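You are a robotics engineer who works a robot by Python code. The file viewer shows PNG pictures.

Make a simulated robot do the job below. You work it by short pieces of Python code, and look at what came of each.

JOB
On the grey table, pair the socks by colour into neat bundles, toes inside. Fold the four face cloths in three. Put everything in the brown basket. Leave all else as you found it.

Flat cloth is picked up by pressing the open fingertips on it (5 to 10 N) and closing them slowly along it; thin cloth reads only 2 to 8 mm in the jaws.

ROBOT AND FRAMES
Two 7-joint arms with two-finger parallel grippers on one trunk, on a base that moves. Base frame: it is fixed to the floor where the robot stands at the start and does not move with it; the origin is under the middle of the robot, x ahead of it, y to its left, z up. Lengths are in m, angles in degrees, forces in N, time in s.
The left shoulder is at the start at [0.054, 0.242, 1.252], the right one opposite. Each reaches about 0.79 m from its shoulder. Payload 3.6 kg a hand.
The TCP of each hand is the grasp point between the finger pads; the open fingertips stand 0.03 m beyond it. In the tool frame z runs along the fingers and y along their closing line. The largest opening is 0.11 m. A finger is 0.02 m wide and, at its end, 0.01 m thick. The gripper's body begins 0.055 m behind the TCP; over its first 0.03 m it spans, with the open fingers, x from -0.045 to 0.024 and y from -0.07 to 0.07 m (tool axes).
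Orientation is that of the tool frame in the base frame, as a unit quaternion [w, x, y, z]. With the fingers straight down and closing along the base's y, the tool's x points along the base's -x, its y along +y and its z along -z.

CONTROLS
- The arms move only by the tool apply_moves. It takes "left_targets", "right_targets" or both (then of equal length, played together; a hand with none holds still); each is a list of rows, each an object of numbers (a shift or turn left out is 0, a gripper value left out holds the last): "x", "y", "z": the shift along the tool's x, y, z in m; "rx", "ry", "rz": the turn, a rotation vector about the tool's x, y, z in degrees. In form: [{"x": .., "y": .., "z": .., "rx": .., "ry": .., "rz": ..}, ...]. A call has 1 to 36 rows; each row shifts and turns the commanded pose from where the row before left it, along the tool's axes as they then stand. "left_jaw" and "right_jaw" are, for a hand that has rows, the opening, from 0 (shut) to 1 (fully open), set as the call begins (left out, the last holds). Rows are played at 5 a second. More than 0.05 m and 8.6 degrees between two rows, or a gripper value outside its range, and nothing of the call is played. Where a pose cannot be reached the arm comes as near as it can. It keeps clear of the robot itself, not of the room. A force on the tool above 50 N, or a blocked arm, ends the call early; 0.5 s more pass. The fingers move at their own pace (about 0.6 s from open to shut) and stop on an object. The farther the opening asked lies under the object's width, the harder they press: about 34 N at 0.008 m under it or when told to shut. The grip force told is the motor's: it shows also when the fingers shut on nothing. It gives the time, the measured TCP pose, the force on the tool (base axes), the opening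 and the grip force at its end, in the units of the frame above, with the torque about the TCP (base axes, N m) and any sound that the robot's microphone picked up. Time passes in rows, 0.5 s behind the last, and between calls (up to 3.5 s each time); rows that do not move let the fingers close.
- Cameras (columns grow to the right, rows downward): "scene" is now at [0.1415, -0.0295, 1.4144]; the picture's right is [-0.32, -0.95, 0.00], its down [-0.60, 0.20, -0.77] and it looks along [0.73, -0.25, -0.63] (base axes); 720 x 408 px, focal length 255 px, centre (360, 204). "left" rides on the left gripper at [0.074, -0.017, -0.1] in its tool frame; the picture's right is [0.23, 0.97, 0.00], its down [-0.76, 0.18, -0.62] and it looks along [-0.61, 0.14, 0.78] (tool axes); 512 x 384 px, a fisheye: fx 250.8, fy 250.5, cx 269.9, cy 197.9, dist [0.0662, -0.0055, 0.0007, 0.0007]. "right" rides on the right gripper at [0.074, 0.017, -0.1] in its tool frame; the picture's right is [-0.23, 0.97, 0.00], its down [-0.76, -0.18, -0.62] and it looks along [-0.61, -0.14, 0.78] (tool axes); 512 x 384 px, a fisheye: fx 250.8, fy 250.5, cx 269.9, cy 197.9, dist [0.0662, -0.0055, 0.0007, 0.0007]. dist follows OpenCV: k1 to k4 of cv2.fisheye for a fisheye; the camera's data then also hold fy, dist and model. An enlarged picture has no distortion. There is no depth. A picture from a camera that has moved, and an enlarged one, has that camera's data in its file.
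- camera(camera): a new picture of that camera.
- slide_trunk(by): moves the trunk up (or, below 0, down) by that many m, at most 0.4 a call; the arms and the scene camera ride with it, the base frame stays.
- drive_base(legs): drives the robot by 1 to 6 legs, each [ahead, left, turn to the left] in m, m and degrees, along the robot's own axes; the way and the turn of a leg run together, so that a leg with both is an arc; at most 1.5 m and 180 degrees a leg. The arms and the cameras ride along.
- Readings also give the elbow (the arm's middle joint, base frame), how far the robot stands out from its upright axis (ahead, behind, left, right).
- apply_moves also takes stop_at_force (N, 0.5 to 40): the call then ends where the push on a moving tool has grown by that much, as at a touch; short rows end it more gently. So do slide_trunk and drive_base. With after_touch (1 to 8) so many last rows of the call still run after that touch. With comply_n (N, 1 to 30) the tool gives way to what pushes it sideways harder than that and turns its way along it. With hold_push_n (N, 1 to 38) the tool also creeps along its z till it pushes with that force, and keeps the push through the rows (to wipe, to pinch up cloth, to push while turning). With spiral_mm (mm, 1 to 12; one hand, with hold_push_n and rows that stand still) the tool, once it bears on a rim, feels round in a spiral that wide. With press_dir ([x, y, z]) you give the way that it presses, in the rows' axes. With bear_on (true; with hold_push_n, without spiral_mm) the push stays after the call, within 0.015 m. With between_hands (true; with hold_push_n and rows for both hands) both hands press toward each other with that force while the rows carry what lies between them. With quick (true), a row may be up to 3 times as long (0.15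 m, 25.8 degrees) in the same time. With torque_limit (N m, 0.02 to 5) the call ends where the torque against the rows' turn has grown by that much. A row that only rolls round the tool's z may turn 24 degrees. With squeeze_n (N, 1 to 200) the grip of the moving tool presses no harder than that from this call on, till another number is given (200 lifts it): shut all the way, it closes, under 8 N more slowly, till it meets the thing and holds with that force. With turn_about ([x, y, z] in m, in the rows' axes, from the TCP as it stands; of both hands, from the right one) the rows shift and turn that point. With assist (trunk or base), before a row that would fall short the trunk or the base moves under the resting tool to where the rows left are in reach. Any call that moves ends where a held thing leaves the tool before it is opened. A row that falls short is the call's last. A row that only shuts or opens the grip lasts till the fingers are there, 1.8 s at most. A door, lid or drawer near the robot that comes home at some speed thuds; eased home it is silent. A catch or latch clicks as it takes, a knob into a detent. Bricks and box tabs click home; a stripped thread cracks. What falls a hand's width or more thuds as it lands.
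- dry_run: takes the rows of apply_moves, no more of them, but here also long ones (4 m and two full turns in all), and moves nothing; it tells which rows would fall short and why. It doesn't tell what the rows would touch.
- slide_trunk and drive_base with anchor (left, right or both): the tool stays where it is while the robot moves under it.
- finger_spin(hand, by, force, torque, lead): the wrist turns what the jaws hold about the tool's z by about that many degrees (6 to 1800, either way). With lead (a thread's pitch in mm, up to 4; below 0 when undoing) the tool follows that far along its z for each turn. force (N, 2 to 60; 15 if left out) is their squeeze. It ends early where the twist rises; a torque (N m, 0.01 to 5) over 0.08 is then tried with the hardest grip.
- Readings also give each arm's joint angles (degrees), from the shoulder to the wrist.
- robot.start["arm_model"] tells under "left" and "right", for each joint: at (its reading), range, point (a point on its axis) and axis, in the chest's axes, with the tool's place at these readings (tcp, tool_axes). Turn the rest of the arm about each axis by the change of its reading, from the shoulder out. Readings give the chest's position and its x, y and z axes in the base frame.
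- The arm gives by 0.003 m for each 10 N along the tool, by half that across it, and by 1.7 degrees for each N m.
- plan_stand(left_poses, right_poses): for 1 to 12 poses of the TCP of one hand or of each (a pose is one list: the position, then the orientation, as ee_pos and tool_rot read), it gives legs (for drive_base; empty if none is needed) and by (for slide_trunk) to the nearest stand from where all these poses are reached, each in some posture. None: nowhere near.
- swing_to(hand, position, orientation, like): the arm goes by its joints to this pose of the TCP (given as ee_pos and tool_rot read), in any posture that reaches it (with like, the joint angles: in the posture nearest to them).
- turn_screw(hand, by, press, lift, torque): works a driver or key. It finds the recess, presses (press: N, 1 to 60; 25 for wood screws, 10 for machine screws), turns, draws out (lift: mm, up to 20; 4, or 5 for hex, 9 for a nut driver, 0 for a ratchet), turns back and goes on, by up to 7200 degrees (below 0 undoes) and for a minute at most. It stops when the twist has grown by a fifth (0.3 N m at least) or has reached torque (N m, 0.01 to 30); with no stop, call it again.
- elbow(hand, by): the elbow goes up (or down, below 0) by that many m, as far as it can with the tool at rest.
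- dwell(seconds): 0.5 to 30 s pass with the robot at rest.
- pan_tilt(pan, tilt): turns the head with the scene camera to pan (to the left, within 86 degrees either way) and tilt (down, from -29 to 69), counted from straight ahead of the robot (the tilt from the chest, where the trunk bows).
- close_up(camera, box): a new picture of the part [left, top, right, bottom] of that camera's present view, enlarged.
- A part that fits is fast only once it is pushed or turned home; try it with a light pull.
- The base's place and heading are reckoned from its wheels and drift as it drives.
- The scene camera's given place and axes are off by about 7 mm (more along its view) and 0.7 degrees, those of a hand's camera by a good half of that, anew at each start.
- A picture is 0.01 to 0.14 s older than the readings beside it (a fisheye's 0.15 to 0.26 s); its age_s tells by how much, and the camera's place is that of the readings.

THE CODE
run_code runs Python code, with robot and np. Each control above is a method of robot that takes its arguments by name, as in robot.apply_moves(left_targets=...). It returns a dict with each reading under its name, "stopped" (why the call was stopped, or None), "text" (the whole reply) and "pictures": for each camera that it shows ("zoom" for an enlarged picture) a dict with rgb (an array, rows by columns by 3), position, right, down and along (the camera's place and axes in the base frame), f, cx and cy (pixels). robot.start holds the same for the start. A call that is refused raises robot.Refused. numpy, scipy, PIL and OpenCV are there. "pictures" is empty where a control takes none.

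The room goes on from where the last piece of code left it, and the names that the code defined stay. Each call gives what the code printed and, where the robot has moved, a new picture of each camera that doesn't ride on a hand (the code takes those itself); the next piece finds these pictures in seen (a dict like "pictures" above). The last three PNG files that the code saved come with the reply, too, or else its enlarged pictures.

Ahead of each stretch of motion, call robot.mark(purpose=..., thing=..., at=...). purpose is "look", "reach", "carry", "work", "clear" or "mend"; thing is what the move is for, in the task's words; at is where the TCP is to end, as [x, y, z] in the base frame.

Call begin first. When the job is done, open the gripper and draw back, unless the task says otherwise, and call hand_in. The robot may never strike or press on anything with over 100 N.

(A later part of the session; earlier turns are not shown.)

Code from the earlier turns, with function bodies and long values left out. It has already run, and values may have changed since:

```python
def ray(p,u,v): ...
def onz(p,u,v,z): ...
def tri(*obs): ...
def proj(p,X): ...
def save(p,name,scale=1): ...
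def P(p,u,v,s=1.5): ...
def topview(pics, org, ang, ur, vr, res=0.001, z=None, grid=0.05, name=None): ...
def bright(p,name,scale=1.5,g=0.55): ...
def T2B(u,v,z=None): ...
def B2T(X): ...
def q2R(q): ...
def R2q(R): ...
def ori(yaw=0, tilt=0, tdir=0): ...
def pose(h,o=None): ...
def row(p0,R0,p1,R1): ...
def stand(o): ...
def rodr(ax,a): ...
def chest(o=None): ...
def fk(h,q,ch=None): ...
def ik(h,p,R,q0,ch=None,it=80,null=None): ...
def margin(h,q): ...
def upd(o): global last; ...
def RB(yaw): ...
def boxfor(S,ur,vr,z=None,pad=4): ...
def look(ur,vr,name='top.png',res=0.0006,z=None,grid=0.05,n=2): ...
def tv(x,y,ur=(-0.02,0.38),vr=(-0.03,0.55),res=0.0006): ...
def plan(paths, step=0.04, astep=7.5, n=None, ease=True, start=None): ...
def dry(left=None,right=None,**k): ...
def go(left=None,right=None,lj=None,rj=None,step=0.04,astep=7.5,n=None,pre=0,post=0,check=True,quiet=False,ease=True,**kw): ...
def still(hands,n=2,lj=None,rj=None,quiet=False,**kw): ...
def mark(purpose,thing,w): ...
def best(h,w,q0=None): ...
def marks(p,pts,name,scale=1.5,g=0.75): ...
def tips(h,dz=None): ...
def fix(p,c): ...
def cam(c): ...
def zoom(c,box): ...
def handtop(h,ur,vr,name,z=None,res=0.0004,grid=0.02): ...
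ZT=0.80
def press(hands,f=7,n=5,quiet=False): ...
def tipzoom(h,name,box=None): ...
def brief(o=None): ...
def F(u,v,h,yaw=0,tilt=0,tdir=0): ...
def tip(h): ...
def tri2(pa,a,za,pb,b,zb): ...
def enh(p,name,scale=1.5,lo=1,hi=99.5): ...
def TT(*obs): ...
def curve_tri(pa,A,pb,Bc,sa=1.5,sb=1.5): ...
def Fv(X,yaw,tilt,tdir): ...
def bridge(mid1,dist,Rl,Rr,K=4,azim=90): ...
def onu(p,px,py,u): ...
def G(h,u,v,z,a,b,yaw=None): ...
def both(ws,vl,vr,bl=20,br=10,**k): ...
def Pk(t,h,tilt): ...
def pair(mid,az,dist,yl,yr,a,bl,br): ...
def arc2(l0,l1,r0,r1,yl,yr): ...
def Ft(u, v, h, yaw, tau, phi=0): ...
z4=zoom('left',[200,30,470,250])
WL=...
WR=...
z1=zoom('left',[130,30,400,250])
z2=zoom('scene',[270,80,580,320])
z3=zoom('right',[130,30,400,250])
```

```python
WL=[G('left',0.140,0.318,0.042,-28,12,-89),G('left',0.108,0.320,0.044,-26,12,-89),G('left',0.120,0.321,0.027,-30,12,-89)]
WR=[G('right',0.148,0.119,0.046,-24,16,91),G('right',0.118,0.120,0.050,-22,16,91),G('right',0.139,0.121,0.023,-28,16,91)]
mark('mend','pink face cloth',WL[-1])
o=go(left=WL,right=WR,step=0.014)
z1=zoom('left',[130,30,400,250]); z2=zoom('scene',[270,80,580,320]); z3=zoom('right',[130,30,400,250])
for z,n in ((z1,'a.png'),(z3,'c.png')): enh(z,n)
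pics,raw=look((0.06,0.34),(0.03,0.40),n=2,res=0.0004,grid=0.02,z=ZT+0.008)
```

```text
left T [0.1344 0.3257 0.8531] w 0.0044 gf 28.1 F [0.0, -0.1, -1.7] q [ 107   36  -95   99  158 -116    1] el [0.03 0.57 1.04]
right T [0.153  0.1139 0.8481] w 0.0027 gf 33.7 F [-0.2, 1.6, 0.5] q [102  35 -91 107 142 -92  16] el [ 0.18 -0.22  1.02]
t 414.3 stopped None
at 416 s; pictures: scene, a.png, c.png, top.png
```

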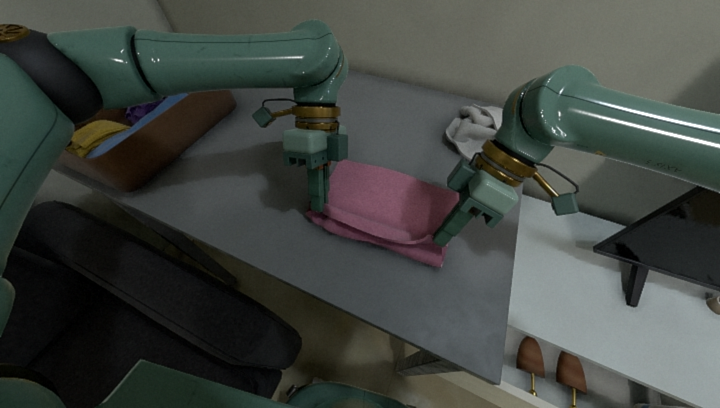

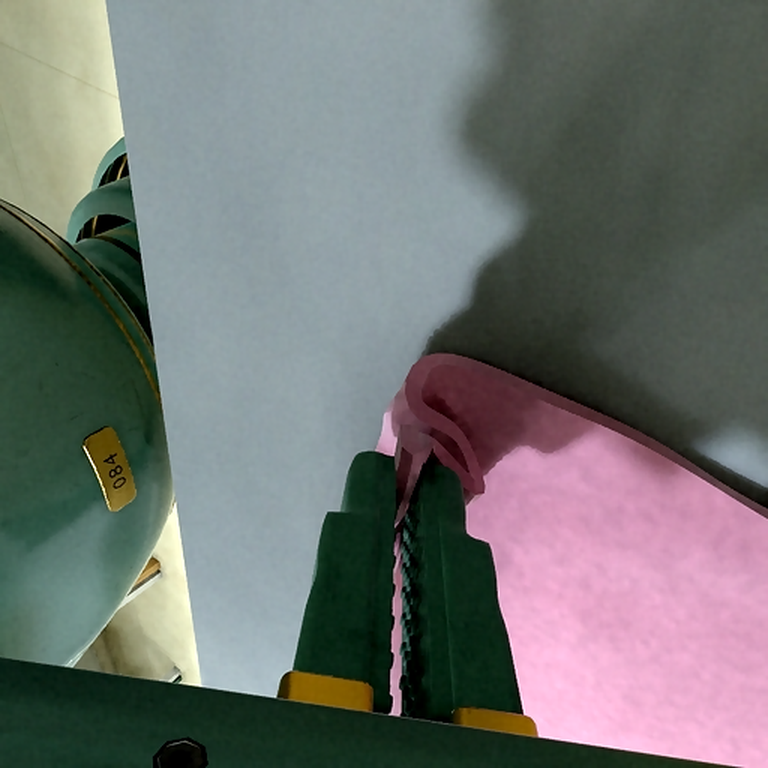

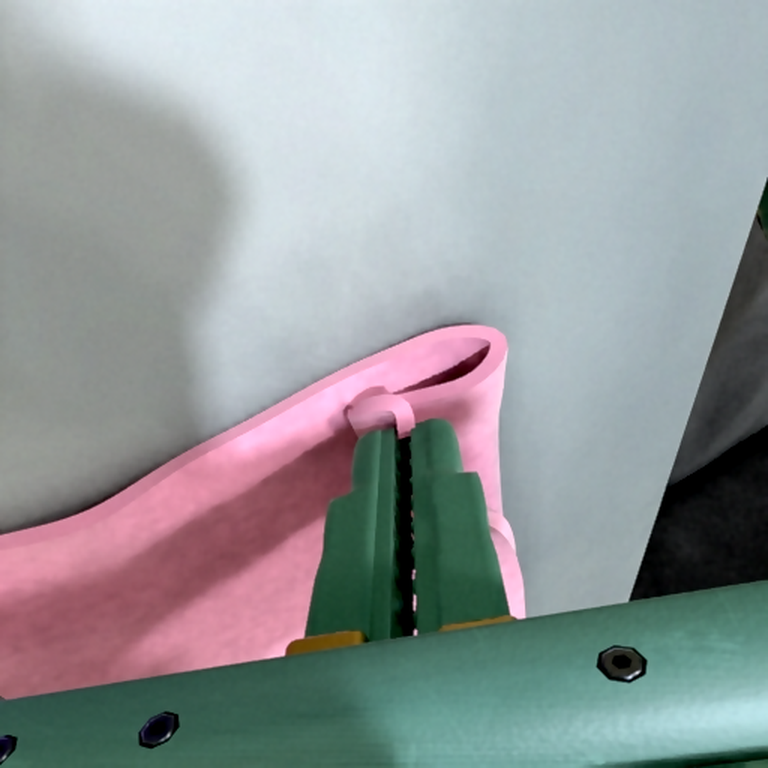

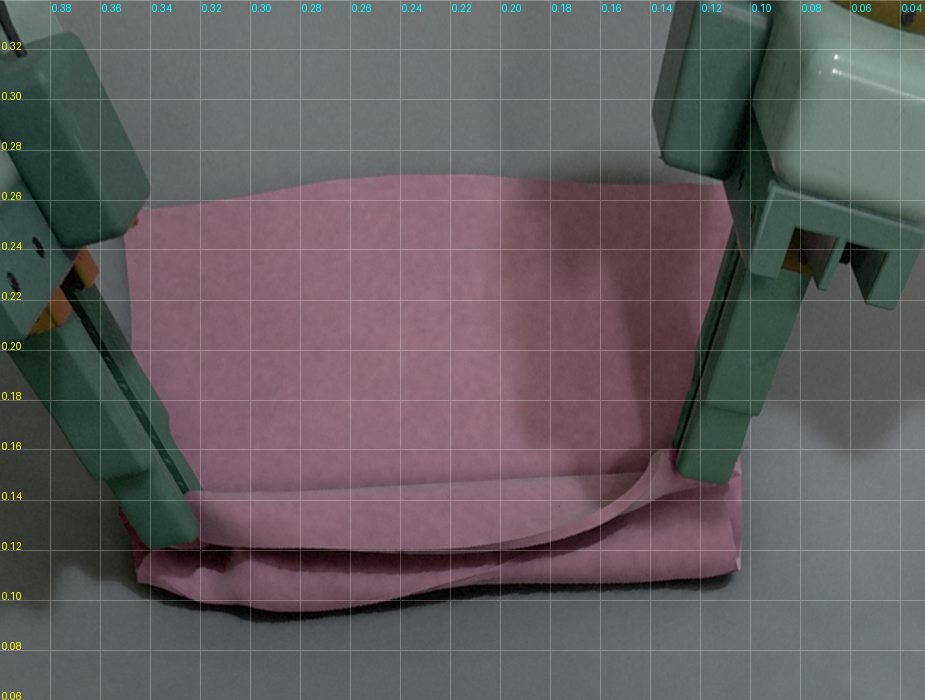

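```python
mark('clear','pink face cloth',G('left',0.205,0.323,0.055,-18,6,-89))
still(['left'],n=2,lj=0.026,quiet=True)
z0=zoom('left',[130,30,400,250]); enh(z0,'c.png')
o=go(left=[G('left',0.145,0.322,0.036,-28,11,-89),G('left',0.175,0.323,0.042,-24,9,-89),G('left',0.205,0.324,0.055,-18,6,-89)],step=0.018)
z1=zoom('left',[60,30,400,250]); z2=zoom('scene',[270,120,520,300])
for z,n in ((z1,'a.png'),(z2,'b.png')): enh(z,n)
```

```text
left T [0.2148 0.3264 0.8833] w 0.0255 gf 0.2 F [0.2, 0.2, -1.1] q [ 111   28  -94   85  152 -120   -1] el [0.05 0.53 1.07]
right T [0.1531 0.1137 0.8483] w 0.0027 gf 33.5 F [-0.6, 0.8, 0.0] q [102  35 -91 107 142 -92  16] el [ 0.18 -0.22  1.02]
t 418.6 stopped None
at 419 s; pictures: scene, c.png, a.png, b.png
```

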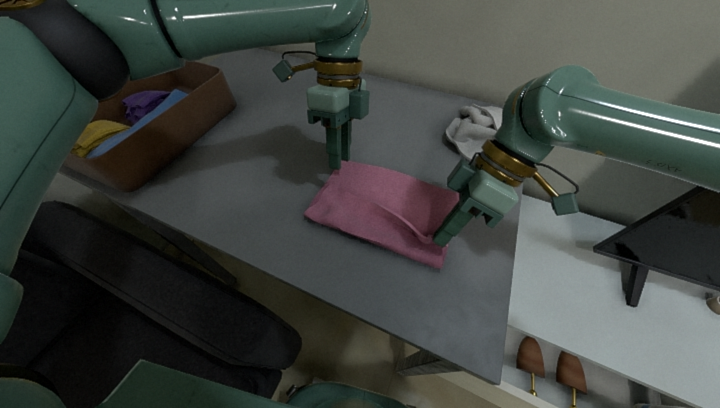

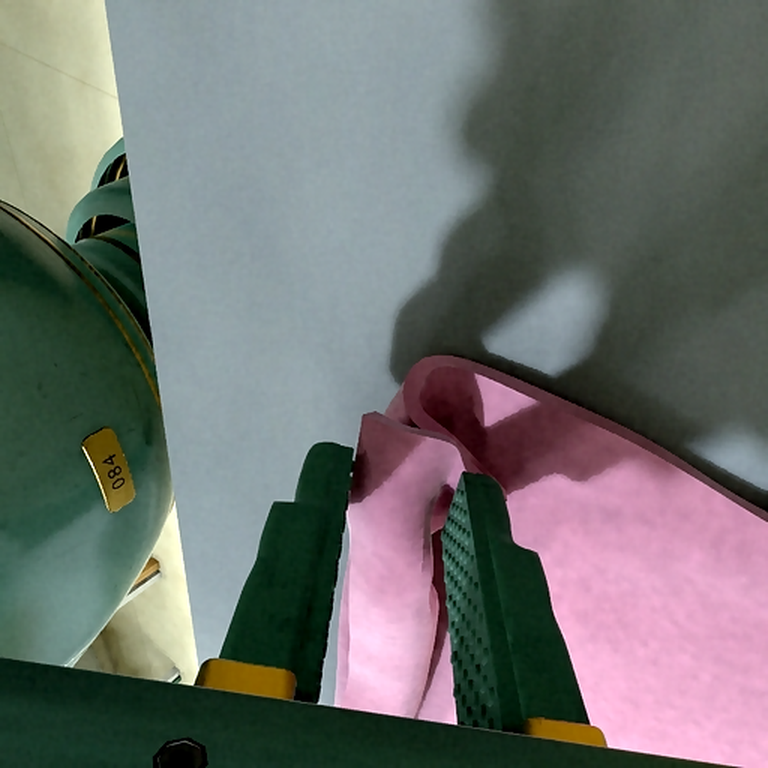

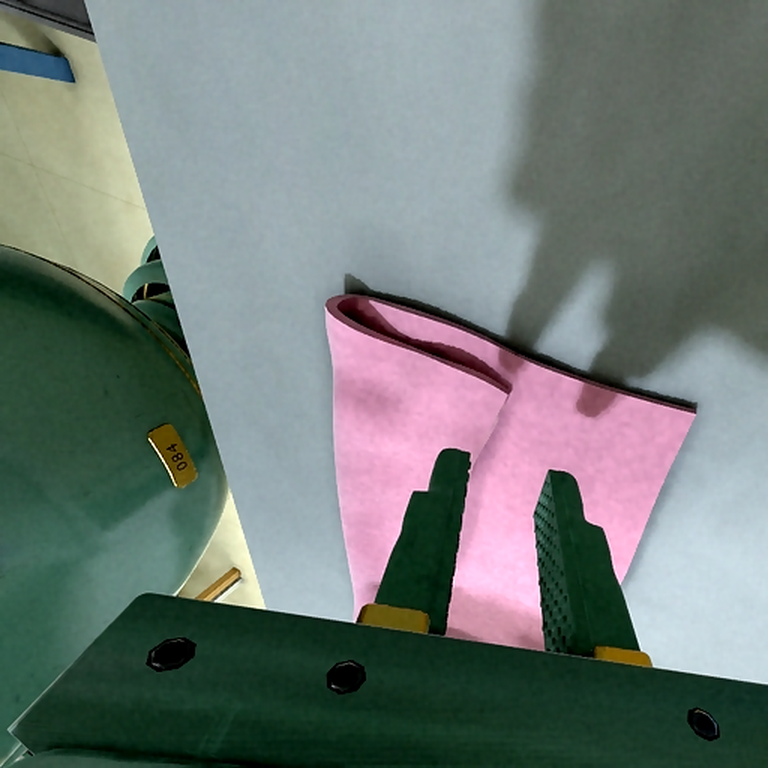

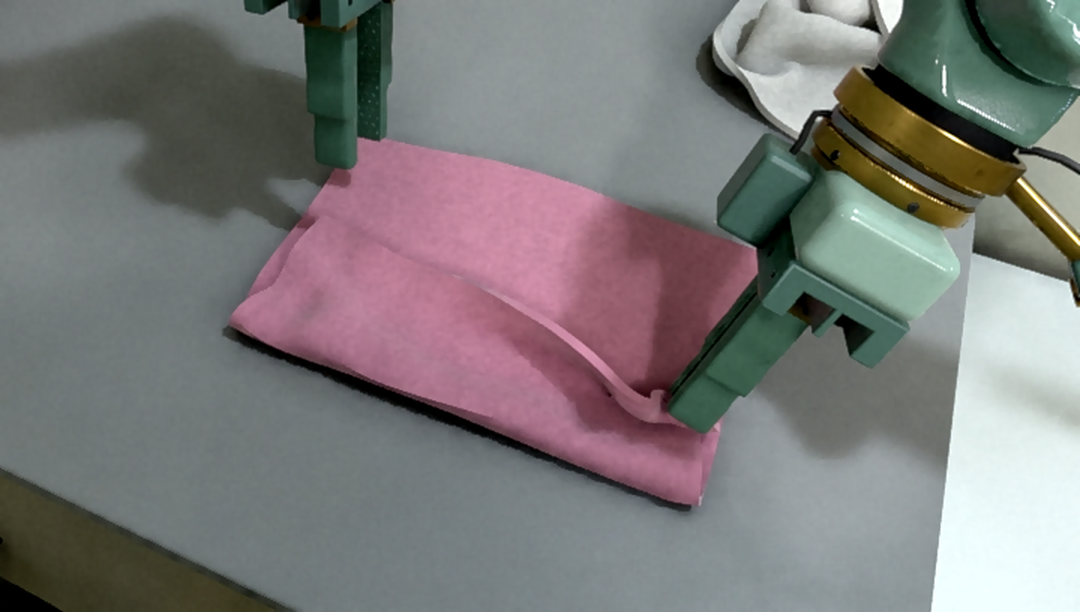

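```python
mark('clear','pink face cloth',G('right',0.19,0.121,0.042,-22,12,91))
still(['right'],n=2,rj=0.03,quiet=True)
mark('reach','pink face cloth',G('left',0.248,0.334,0.003,0,0,-89))
WL=[G('left',0.215,0.326,0.055,-14,5,-89),G('left',0.226,0.329,0.053,-9,3,-89),G('left',0.238,0.332,0.047,-4,1,-89),G('left',0.246,0.334,0.036,0,0,-89)]
WR=[G('right',0.160,0.121,0.034,-26,15,91),G('right',0.19,0.121,0.044,-20,11,91),G('right',0.225,0.120,0.052,-10,5,91),G('right',0.253,0.119,0.036,0,0,91)]
o=go(left=WL,right=WR,step=0.02,lj=0.03)
_=handtop('left',(0.14,0.31),(0.26,0.40),'a.png',z=ZT+0.004); _=handtop('right',(0.14,0.31),(0.05,0.19),'b.png',z=ZT+0.004)
pics,raw=look((0.06,0.34),(0.03,0.40),n=2,res=0.0004,grid=0.02,z=ZT+0.008)
```

```text
left T [0.2457 0.3335 0.8659] w 0.0296 gf 0.0 F [0.0, -0.5, 0.2] q [ 108   31  -90   94  127 -111   -1] el [0.05 0.54 1.05]
right T [0.2533 0.1187 0.8666] w 0.0296 gf 0.1 F [-1.1, 0.1, -0.2] q [ 114   24  -98   98  128 -102   24] el [ 0.19 -0.16  1.08]
t 421.7 stopped None
at 422 s; pictures: scene, a.png, b.png, top.png
```

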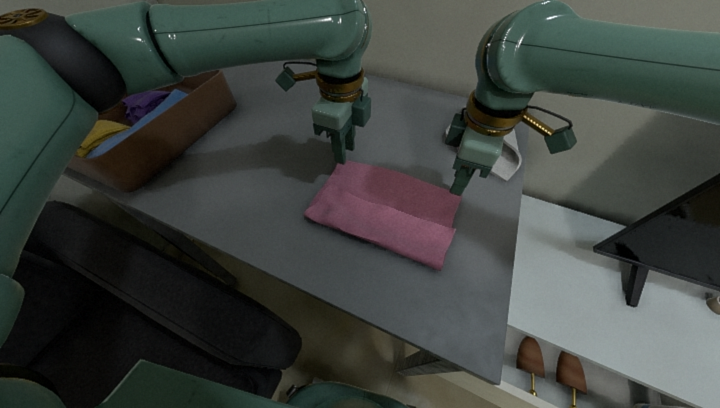

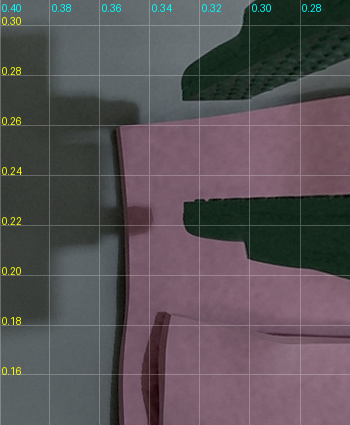

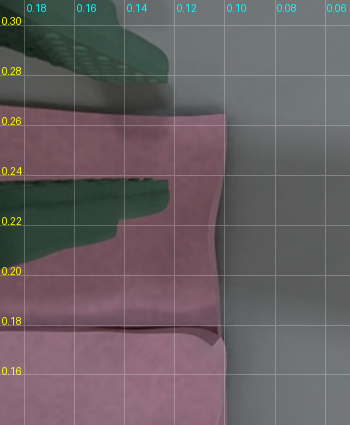

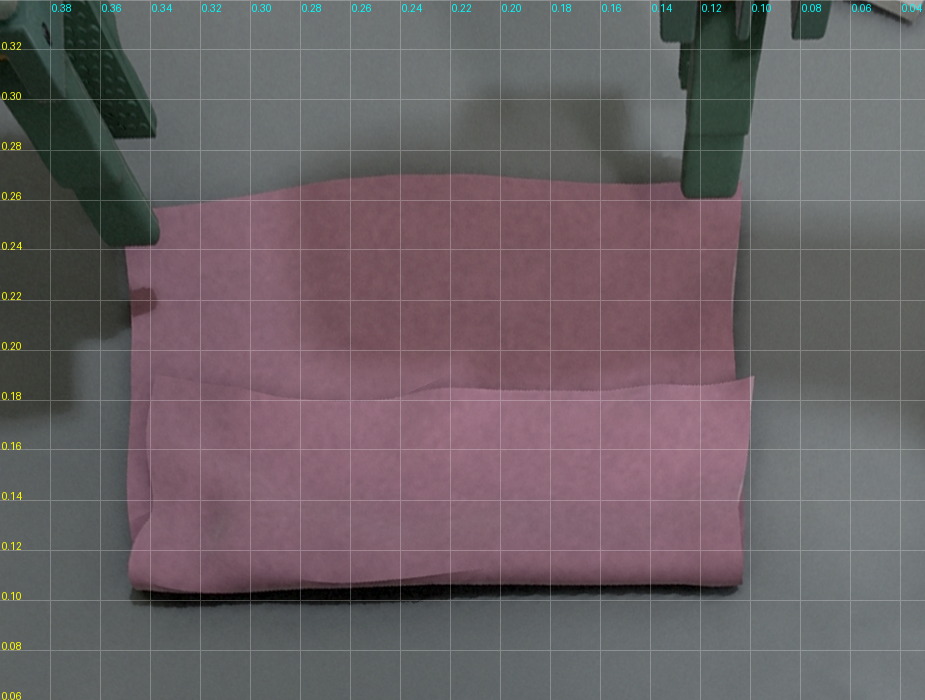

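```python
o=go(left=[G('left',0.251,0.335,0.013,0,0,-88)],right=[G('right',0.254,0.117,0.012,0,0,90)],step=0.015,quiet=True)
press(['left','right'],7,n=4)
still(['left','right'],n=4,lj=0,rj=0,hold_push_n=7,squeeze_n=30)
z1=zoom('left',[150,70,370,250]); z3=zoom('right',[170,70,400,250])
enh(z1,'a.png'); enh(z3,'c.png')
pics,raw=look((0.06,0.34),(0.03,0.40),n=2,res=0.0004,grid=0.02,z=ZT+0.008)
```

```text
left T [0.2511 0.3348 0.8355] w 0.0296 gf 0.1 F [0.3, 0.4, 5.0] q [ 104   30  -90   92  122 -108   -3] el [0.05 0.54 1.03]
right T [0.2531 0.1171 0.8335] w 0.0292 gf 0.2 F [0.2, -0.1, 4.5] q [110  25 -98  98 122 -99  24] el [ 0.19 -0.16  1.06]
t 423.7 stopped None
left T [0.2502 0.3345 0.8357] w 0.0041 gf 27.7 F [-0.3, -1.7, 7.2] q [ 104   31  -90   92  122 -107   -3] el [0.05 0.54 1.03]
right T [0.2529 0.1175 0.8332] w 0.0027 gf 28.0 F [0.1, 0.6, 7.1] q [110  25 -98  98 122 -99  24] el [ 0.19 -0.16  1.06]
t 425.3 stopped None
at 425 s; pictures: scene, a.png, c.png, top.png
```

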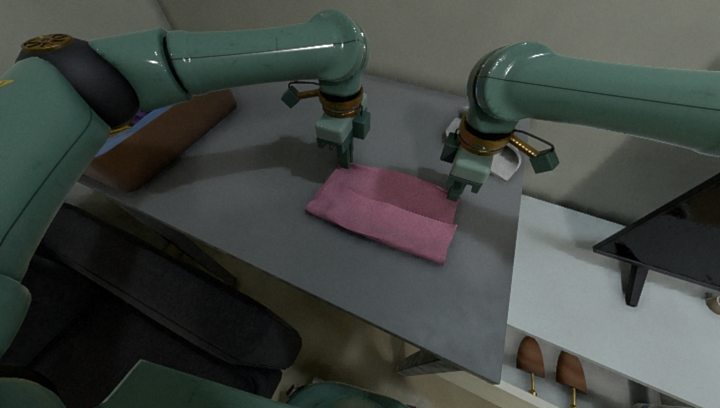

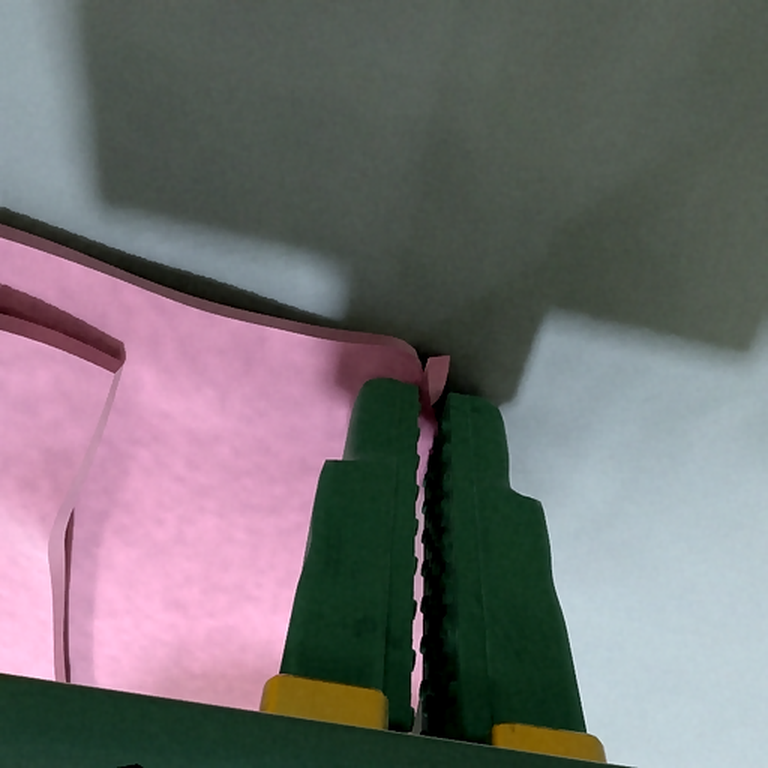

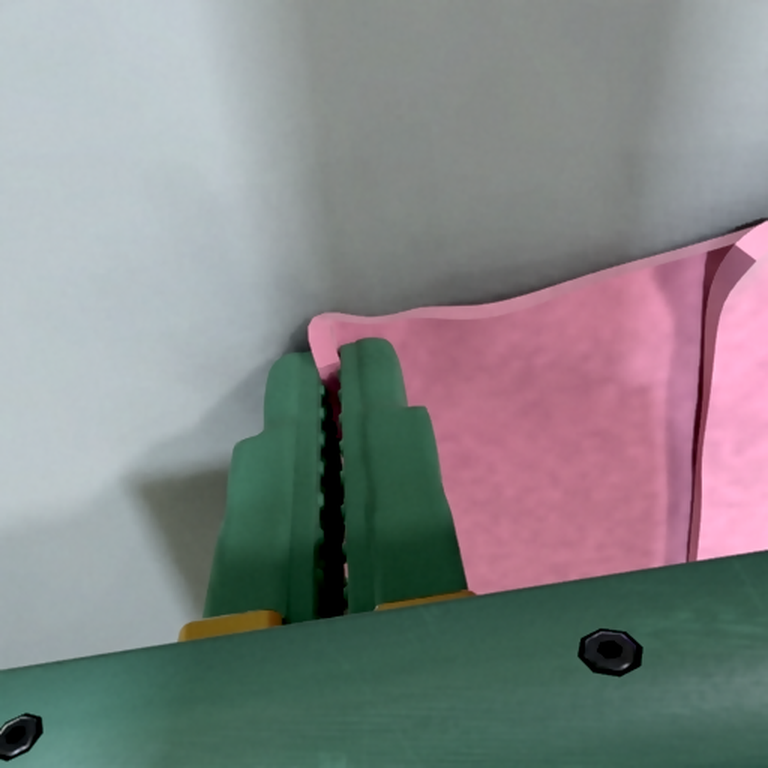

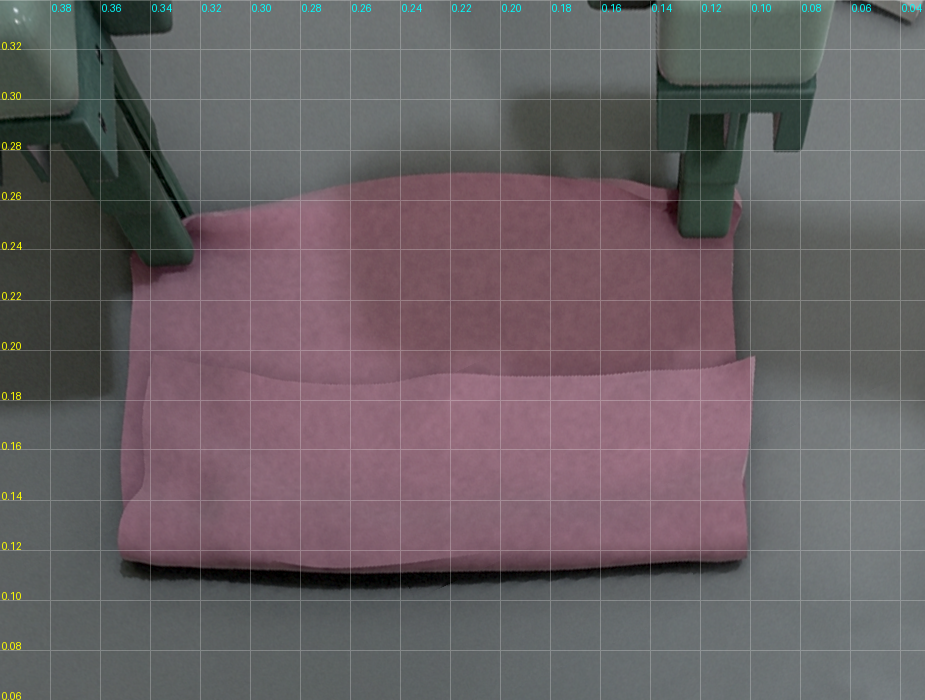

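```python
def arc2(l0,l1,r0,r1,yl,yr,k=1.0,hend=0.023):
    fr=[(0.10,0.036*k,0),(0.35,0.064*k,5),(0.60,0.068*k,11),(0.84,0.052*k+0.002,17),(1.0,hend,22)]
    l0,l1,r0,r1=map(np.array,(l0,l1,r0,r1))
    WL=[G('left',*(l0+(l1-l0)*f),h,a,0,yl) for f,h,a in fr]
    WR=[G('right',*(r0+(r1-r0)*f),h,a,0,yr) for f,h,a in fr]
    return WL,WR
WL,WR=arc2((0.250,0.3345),(0.149,0.334),(0.253,0.1175),(0.147,0.117),-89,90,k=0.78,hend=0.024)
mark('work','pink face cloth',WL[-1])
o=go(left=WL,right=WR,step=0.018)
z1=zoom('left',[130,30,400,250]); z2=zoom('scene',[270,120,520,300]); z3=zoom('right',[130,30,400,250])
for z,n in ((z1,'a.png'),(z2,'b.png'),(z3,'c.png')): enh(z,n)
```

```text
left T [0.1383 0.3343 0.8487] w 0.0037 gf 26.1 F [-0.5, -1.4, 1.8] q [ 104   48  -92  137   96 -102   22] el [-0.02  0.61  1.03]
right T [0.1364 0.1165 0.8491] w 0.0027 gf 26.9 F [-0.4, 1.1, 0.2] q [ 122   18 -108  132  105 -100   67] el [ 0.19 -0.13  1.12]
t 427.7 stopped None
at 428 s; pictures: scene, a.png, b.png, c.png
```

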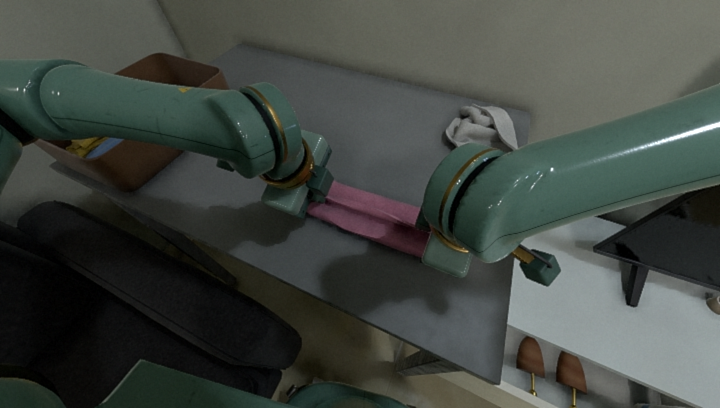

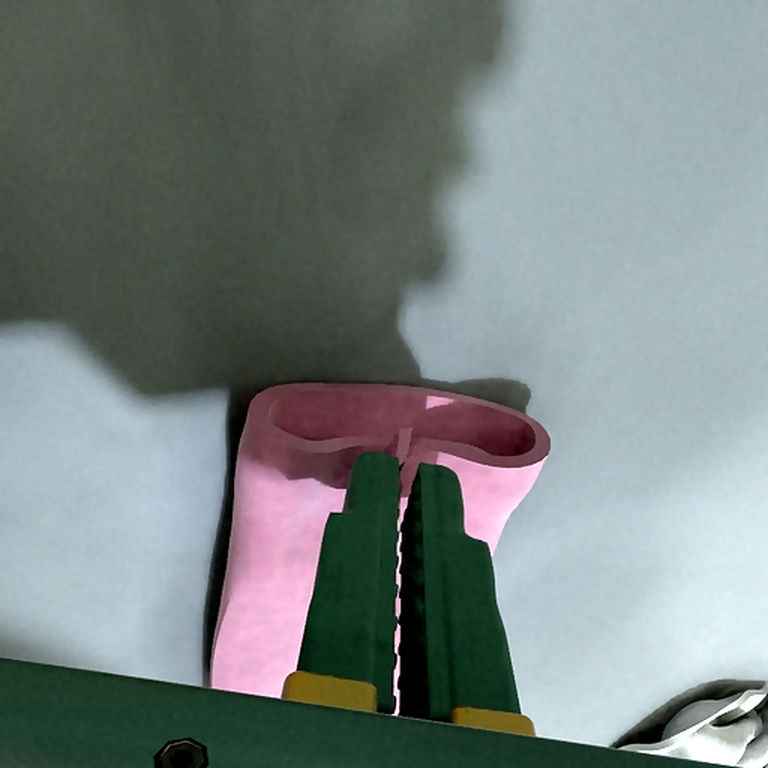

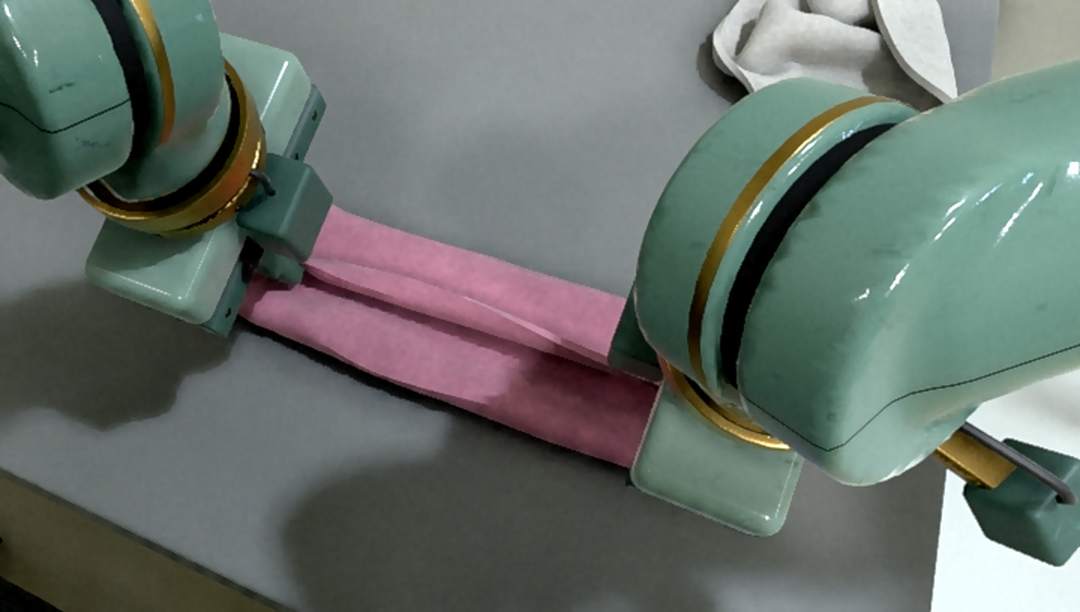

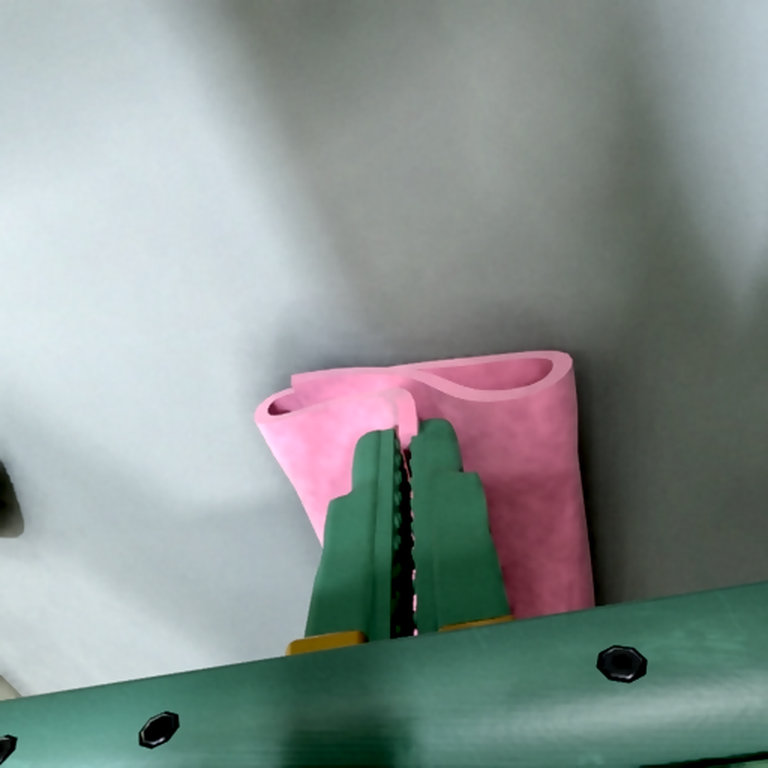

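```python
f=lambda p,x,y,h: np.round(B2T(onz(p,x/1.5,y/1.5,ZT+h))[:2],4)
print('L near',f(z1,250,405,0.01),'far',f(z1,550,440,0.012))
print('R near',f(z3,573,360,0.01),'far',f(z3,256,412,0.012),'inner',f(z3,293,376,0.009))
_,raw=look((0.06,0.26),(0.06,0.38),n=2,res=0.0004,grid=0.02,z=ZT+0.012)
```

```text
L near [0.1102 0.3507] far [0.198  0.3468]
R near [0.1084 0.0961] far [0.1989 0.1033] inner [0.1838 0.0947]
at 428 s; pictures: top.png
```

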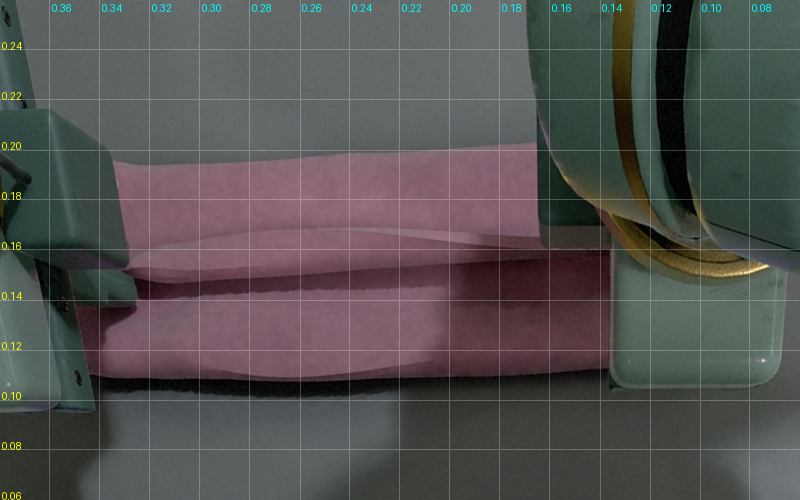

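```python
o=go(left=[G('left',0.140,0.334,0.023,22,0,-89)],right=[G('right',0.133,0.116,0.023,21,0,90)],n=2,quiet=True)
mark('clear','pink face cloth',G('left',0.105,0.333,0.05,10,0,-89))
still(['left','right'],n=2,lj=0.028,rj=0.028,quiet=True)
WL=[G('left',0.122,0.334,0.033,17,0,-89),G('left',0.105,0.332,0.052,9,0,-89)]
WR=[G('right',0.115,0.116,0.033,17,0,90),G('right',0.100,0.114,0.054,10,2,90)]
o=go(left=WL,right=WR,step=0.016,quiet=True)
z1=zoom('left',[130,30,430,250]); z3=zoom('right',[100,30,400,250])
enh(z1,'a.png'); enh(z3,'c.png')
```

```text
at 431 s; pictures: scene, a.png, c.png
```

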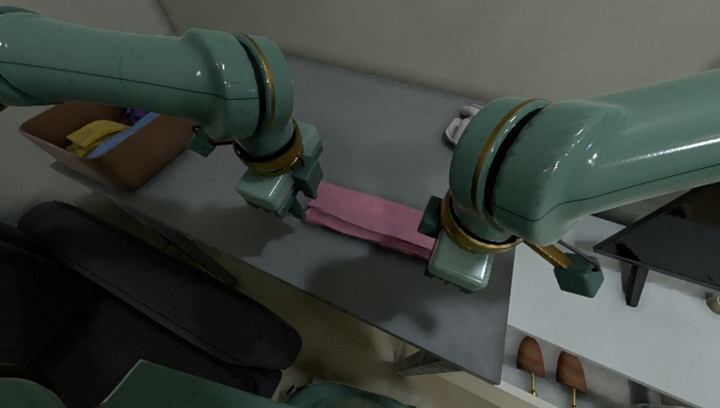

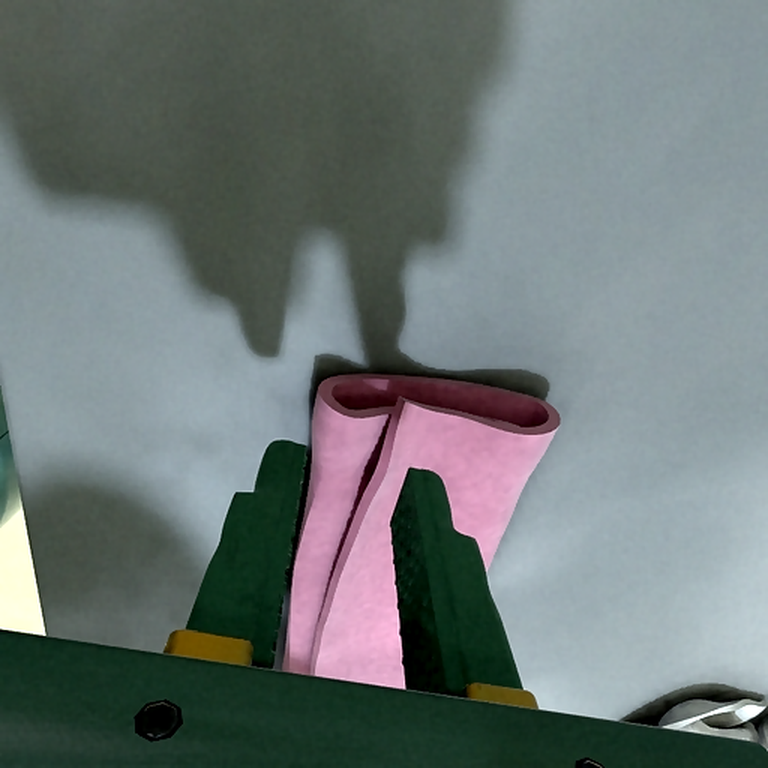

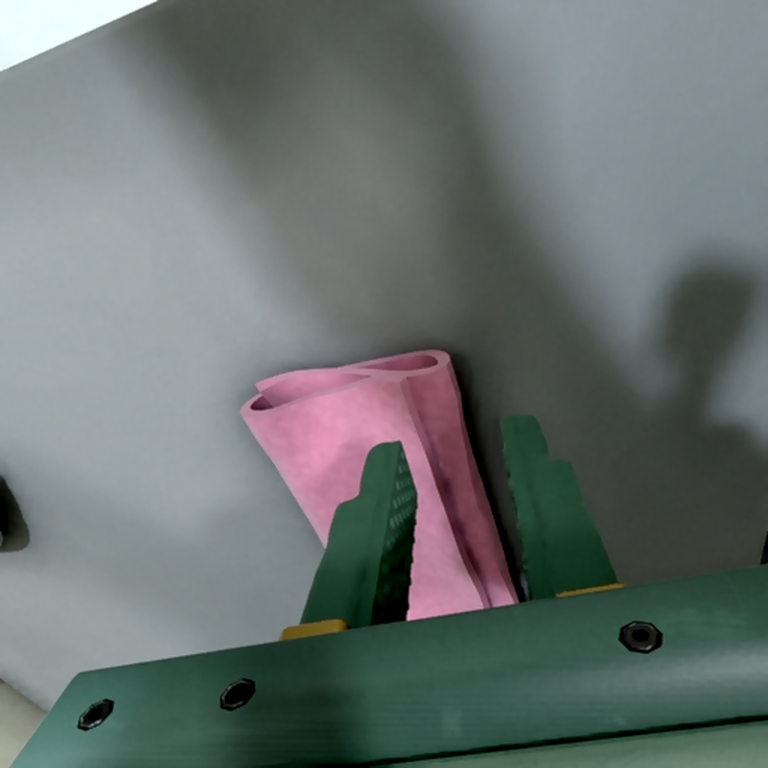

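```python
mark('reach','pink face cloth',G('left',0.153,0.313,0.003,0,0,-90))
o=go(left=[G('left',0.130,0.322,0.060,4,0,-90),G('left',0.152,0.314,0.042,0,0,-90)],right=[G('right',0.17,0.08,0.095,10,5,80),G('right',0.28,0.03,0.11,8,8,58)],lj=0.106,step=0.035)
_=handtop('left',(0.08,0.24),(0.22,0.38),'a.png',z=ZT+0.010)
z1=zoom('left',[100,30,440,290]); enh(z1,'b.png')
pics,raw=look((0.06,0.26),(0.06,0.38),n=2,res=0.0004,grid=0.02,z=ZT+0.012)
```

```text
left T [0.1528 0.3144 0.8712] w 0.1057 gf 0.1 F [-0.1, -0.2, 0.1] q [ 111   37  -92  117  128 -108   13] el [0.02 0.57 1.07]
right T [0.276  0.026  0.9397] w 0.0275 gf 0.1 F [-1.1, 0.5, -0.4] q [124  45 -97 110 127 -97  47] el [ 0.15 -0.27  1.12]
t 432.7 stopped None
at 433 s; pictures: scene, a.png, b.png, top.png
```

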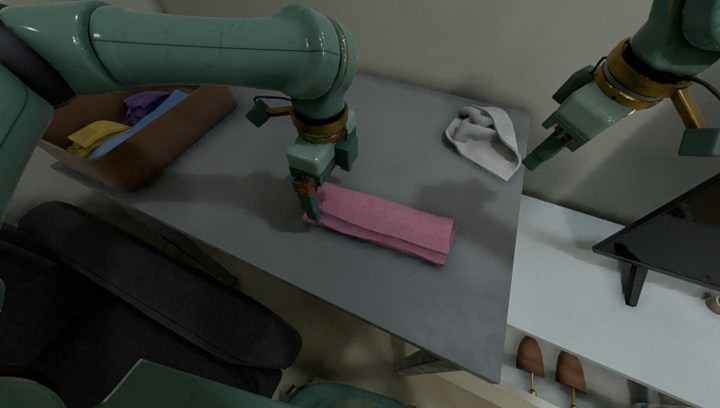

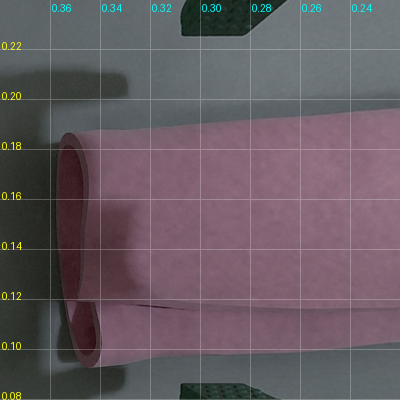

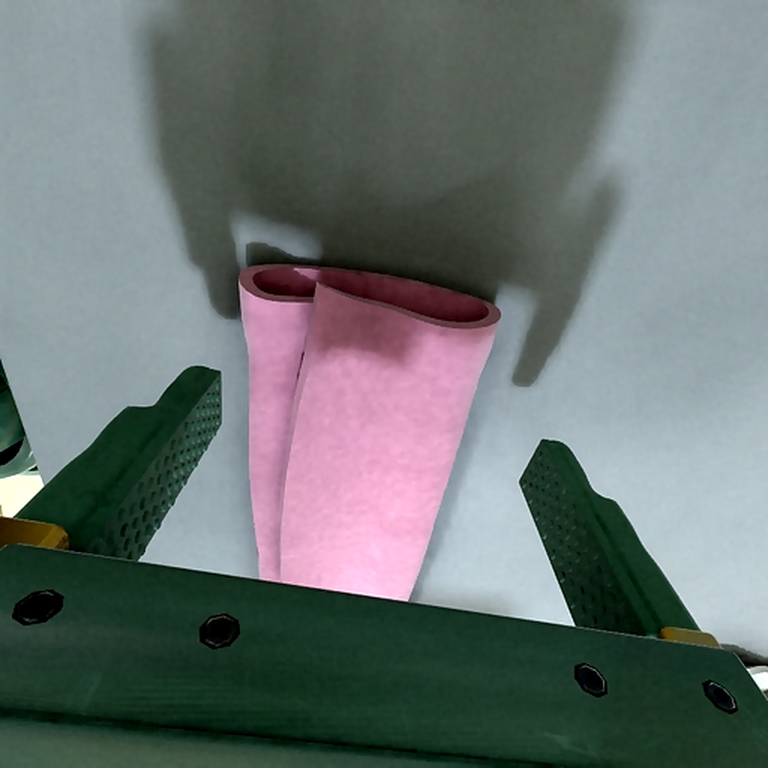

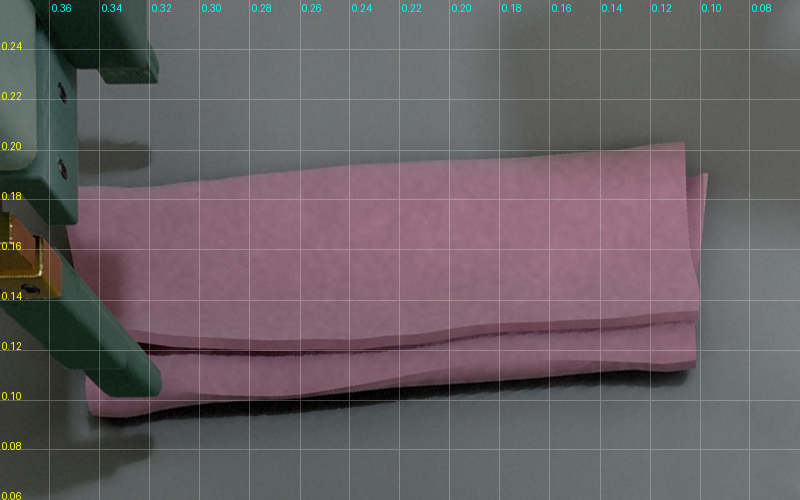

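```python
o=go(left=[G('left',0.144,0.315,0.028,0,0,-88),G('left',0.143,0.315,0.003,0,0,-88)],step=0.015,post=1,quiet=True)
still(['left'],n=5,lj=0.025,squeeze_n=10)
z1=zoom('left',[150,60,400,270]); enh(z1,'b.png')
z2=zoom('scene',[260,130,490,290]); enh(z2,'a.png')
```

```text
left T [0.1429 0.3135 0.8336] w 0.0238 gf 1.4 F [0.3, -0.7, 0.5] q [ 106   38  -94  119  120 -104   15] el [0.02 0.57 1.04]
right T [0.276  0.0261 0.9397] w 0.0275 gf 0.1 F [-1.0, 0.5, -0.3] q [124  45 -97 110 127 -97  47] el [ 0.15 -0.27  1.12]
t 440.1 stopped None
at 440 s; pictures: scene, b.png, a.png
```

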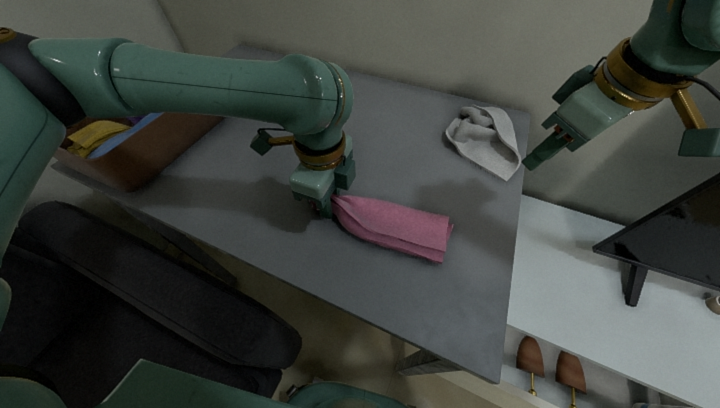

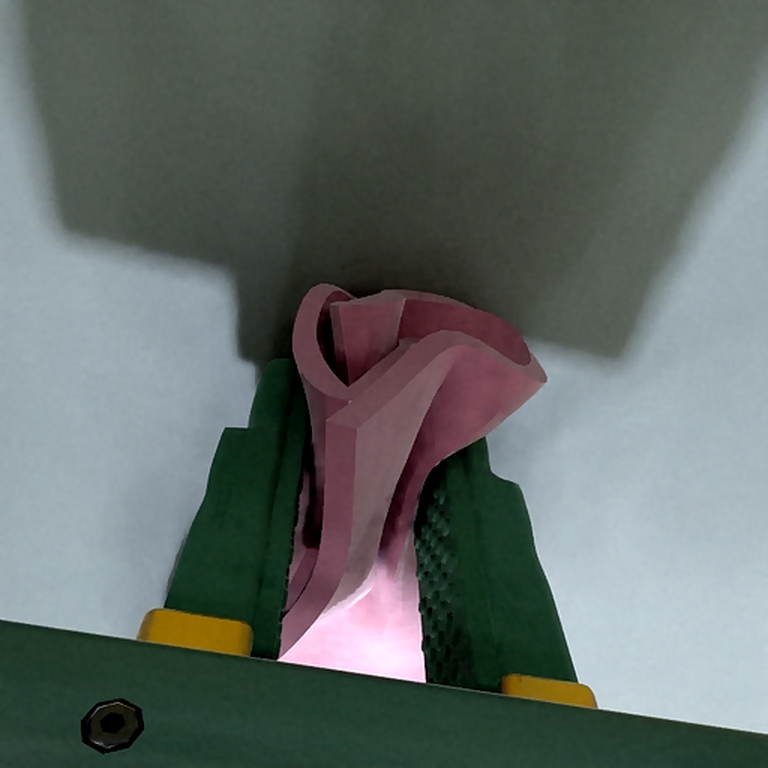

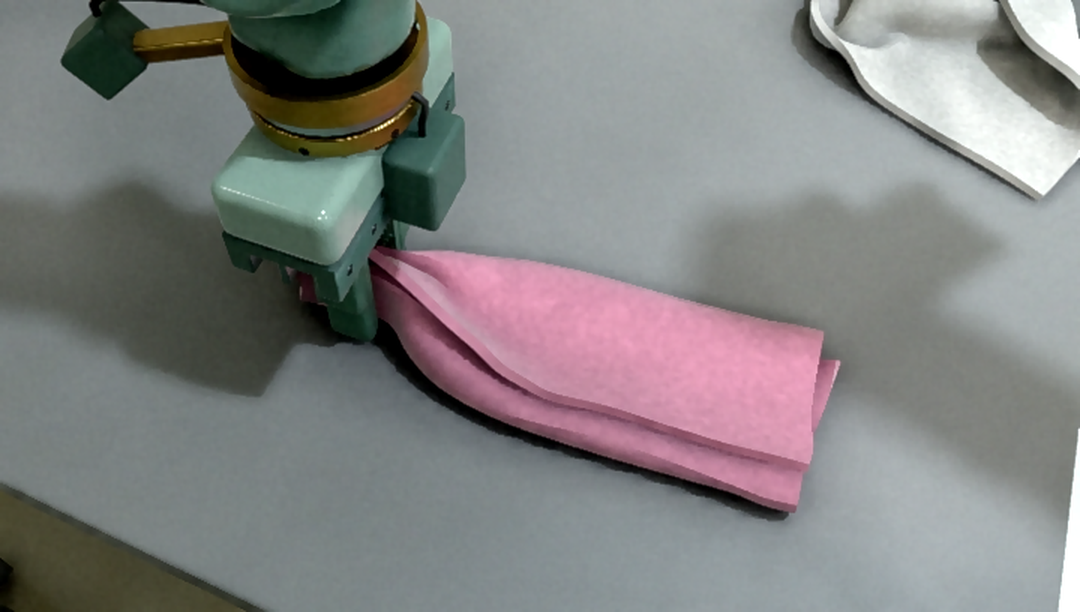

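```python
still(['left'],n=2,lj=0.018)
mark('carry','pink face cloth',F(0.068,0.737,0.048,0,0,0))
W=[G('left',0.145,0.306,0.05,0,0,-88),G('left',0.155,0.275,0.15,4,0,-87),F(0.175,0.295,0.245,-80,15,0),F(0.19,0.47,0.295,-48,22,18),F(0.196,0.56,0.30,-28,22,27)]
o=go(left=W,step=0.035)
z2=zoom('scene',[60,0,380,220]); enh(z2,'a.png')
z1=zoom('left',[150,30,400,260]); enh(z1,'b.png')
```

```text
left T [0.1425 0.3142 0.8337] w 0.0194 gf 2.8 F [0.2, -0.6, 0.6] q [ 106   38  -94  119  120 -104   15] el [0.02 0.58 1.04]
right T [0.276  0.0261 0.9397] w 0.0275 gf 0.1 F [-1.2, 0.8, -0.3] q [124  45 -97 110 127 -97  47] el [ 0.15 -0.27  1.12]
t 441.1 stopped None
left T [0.1534 0.2755 0.9868] w 0.0177 gf 4.1 F [0.3, -0.4, -0.1] q [ 128   31  -89  114  143 -112   23] el [0.03 0.54 1.15]
right T [0.2758 0.0261 0.9398] w 0.0275 gf 0.1 F [-1.0, 0.5, 0.0] q [124  45 -97 110 127 -97  47] el [ 0.15 -0.27  1.12]
t 442.7 stopped stopped in row 6 (left hand): the held thing left the tool; the commanded pose is now the measured one
at 443 s; pictures: scene, a.png, b.png
```

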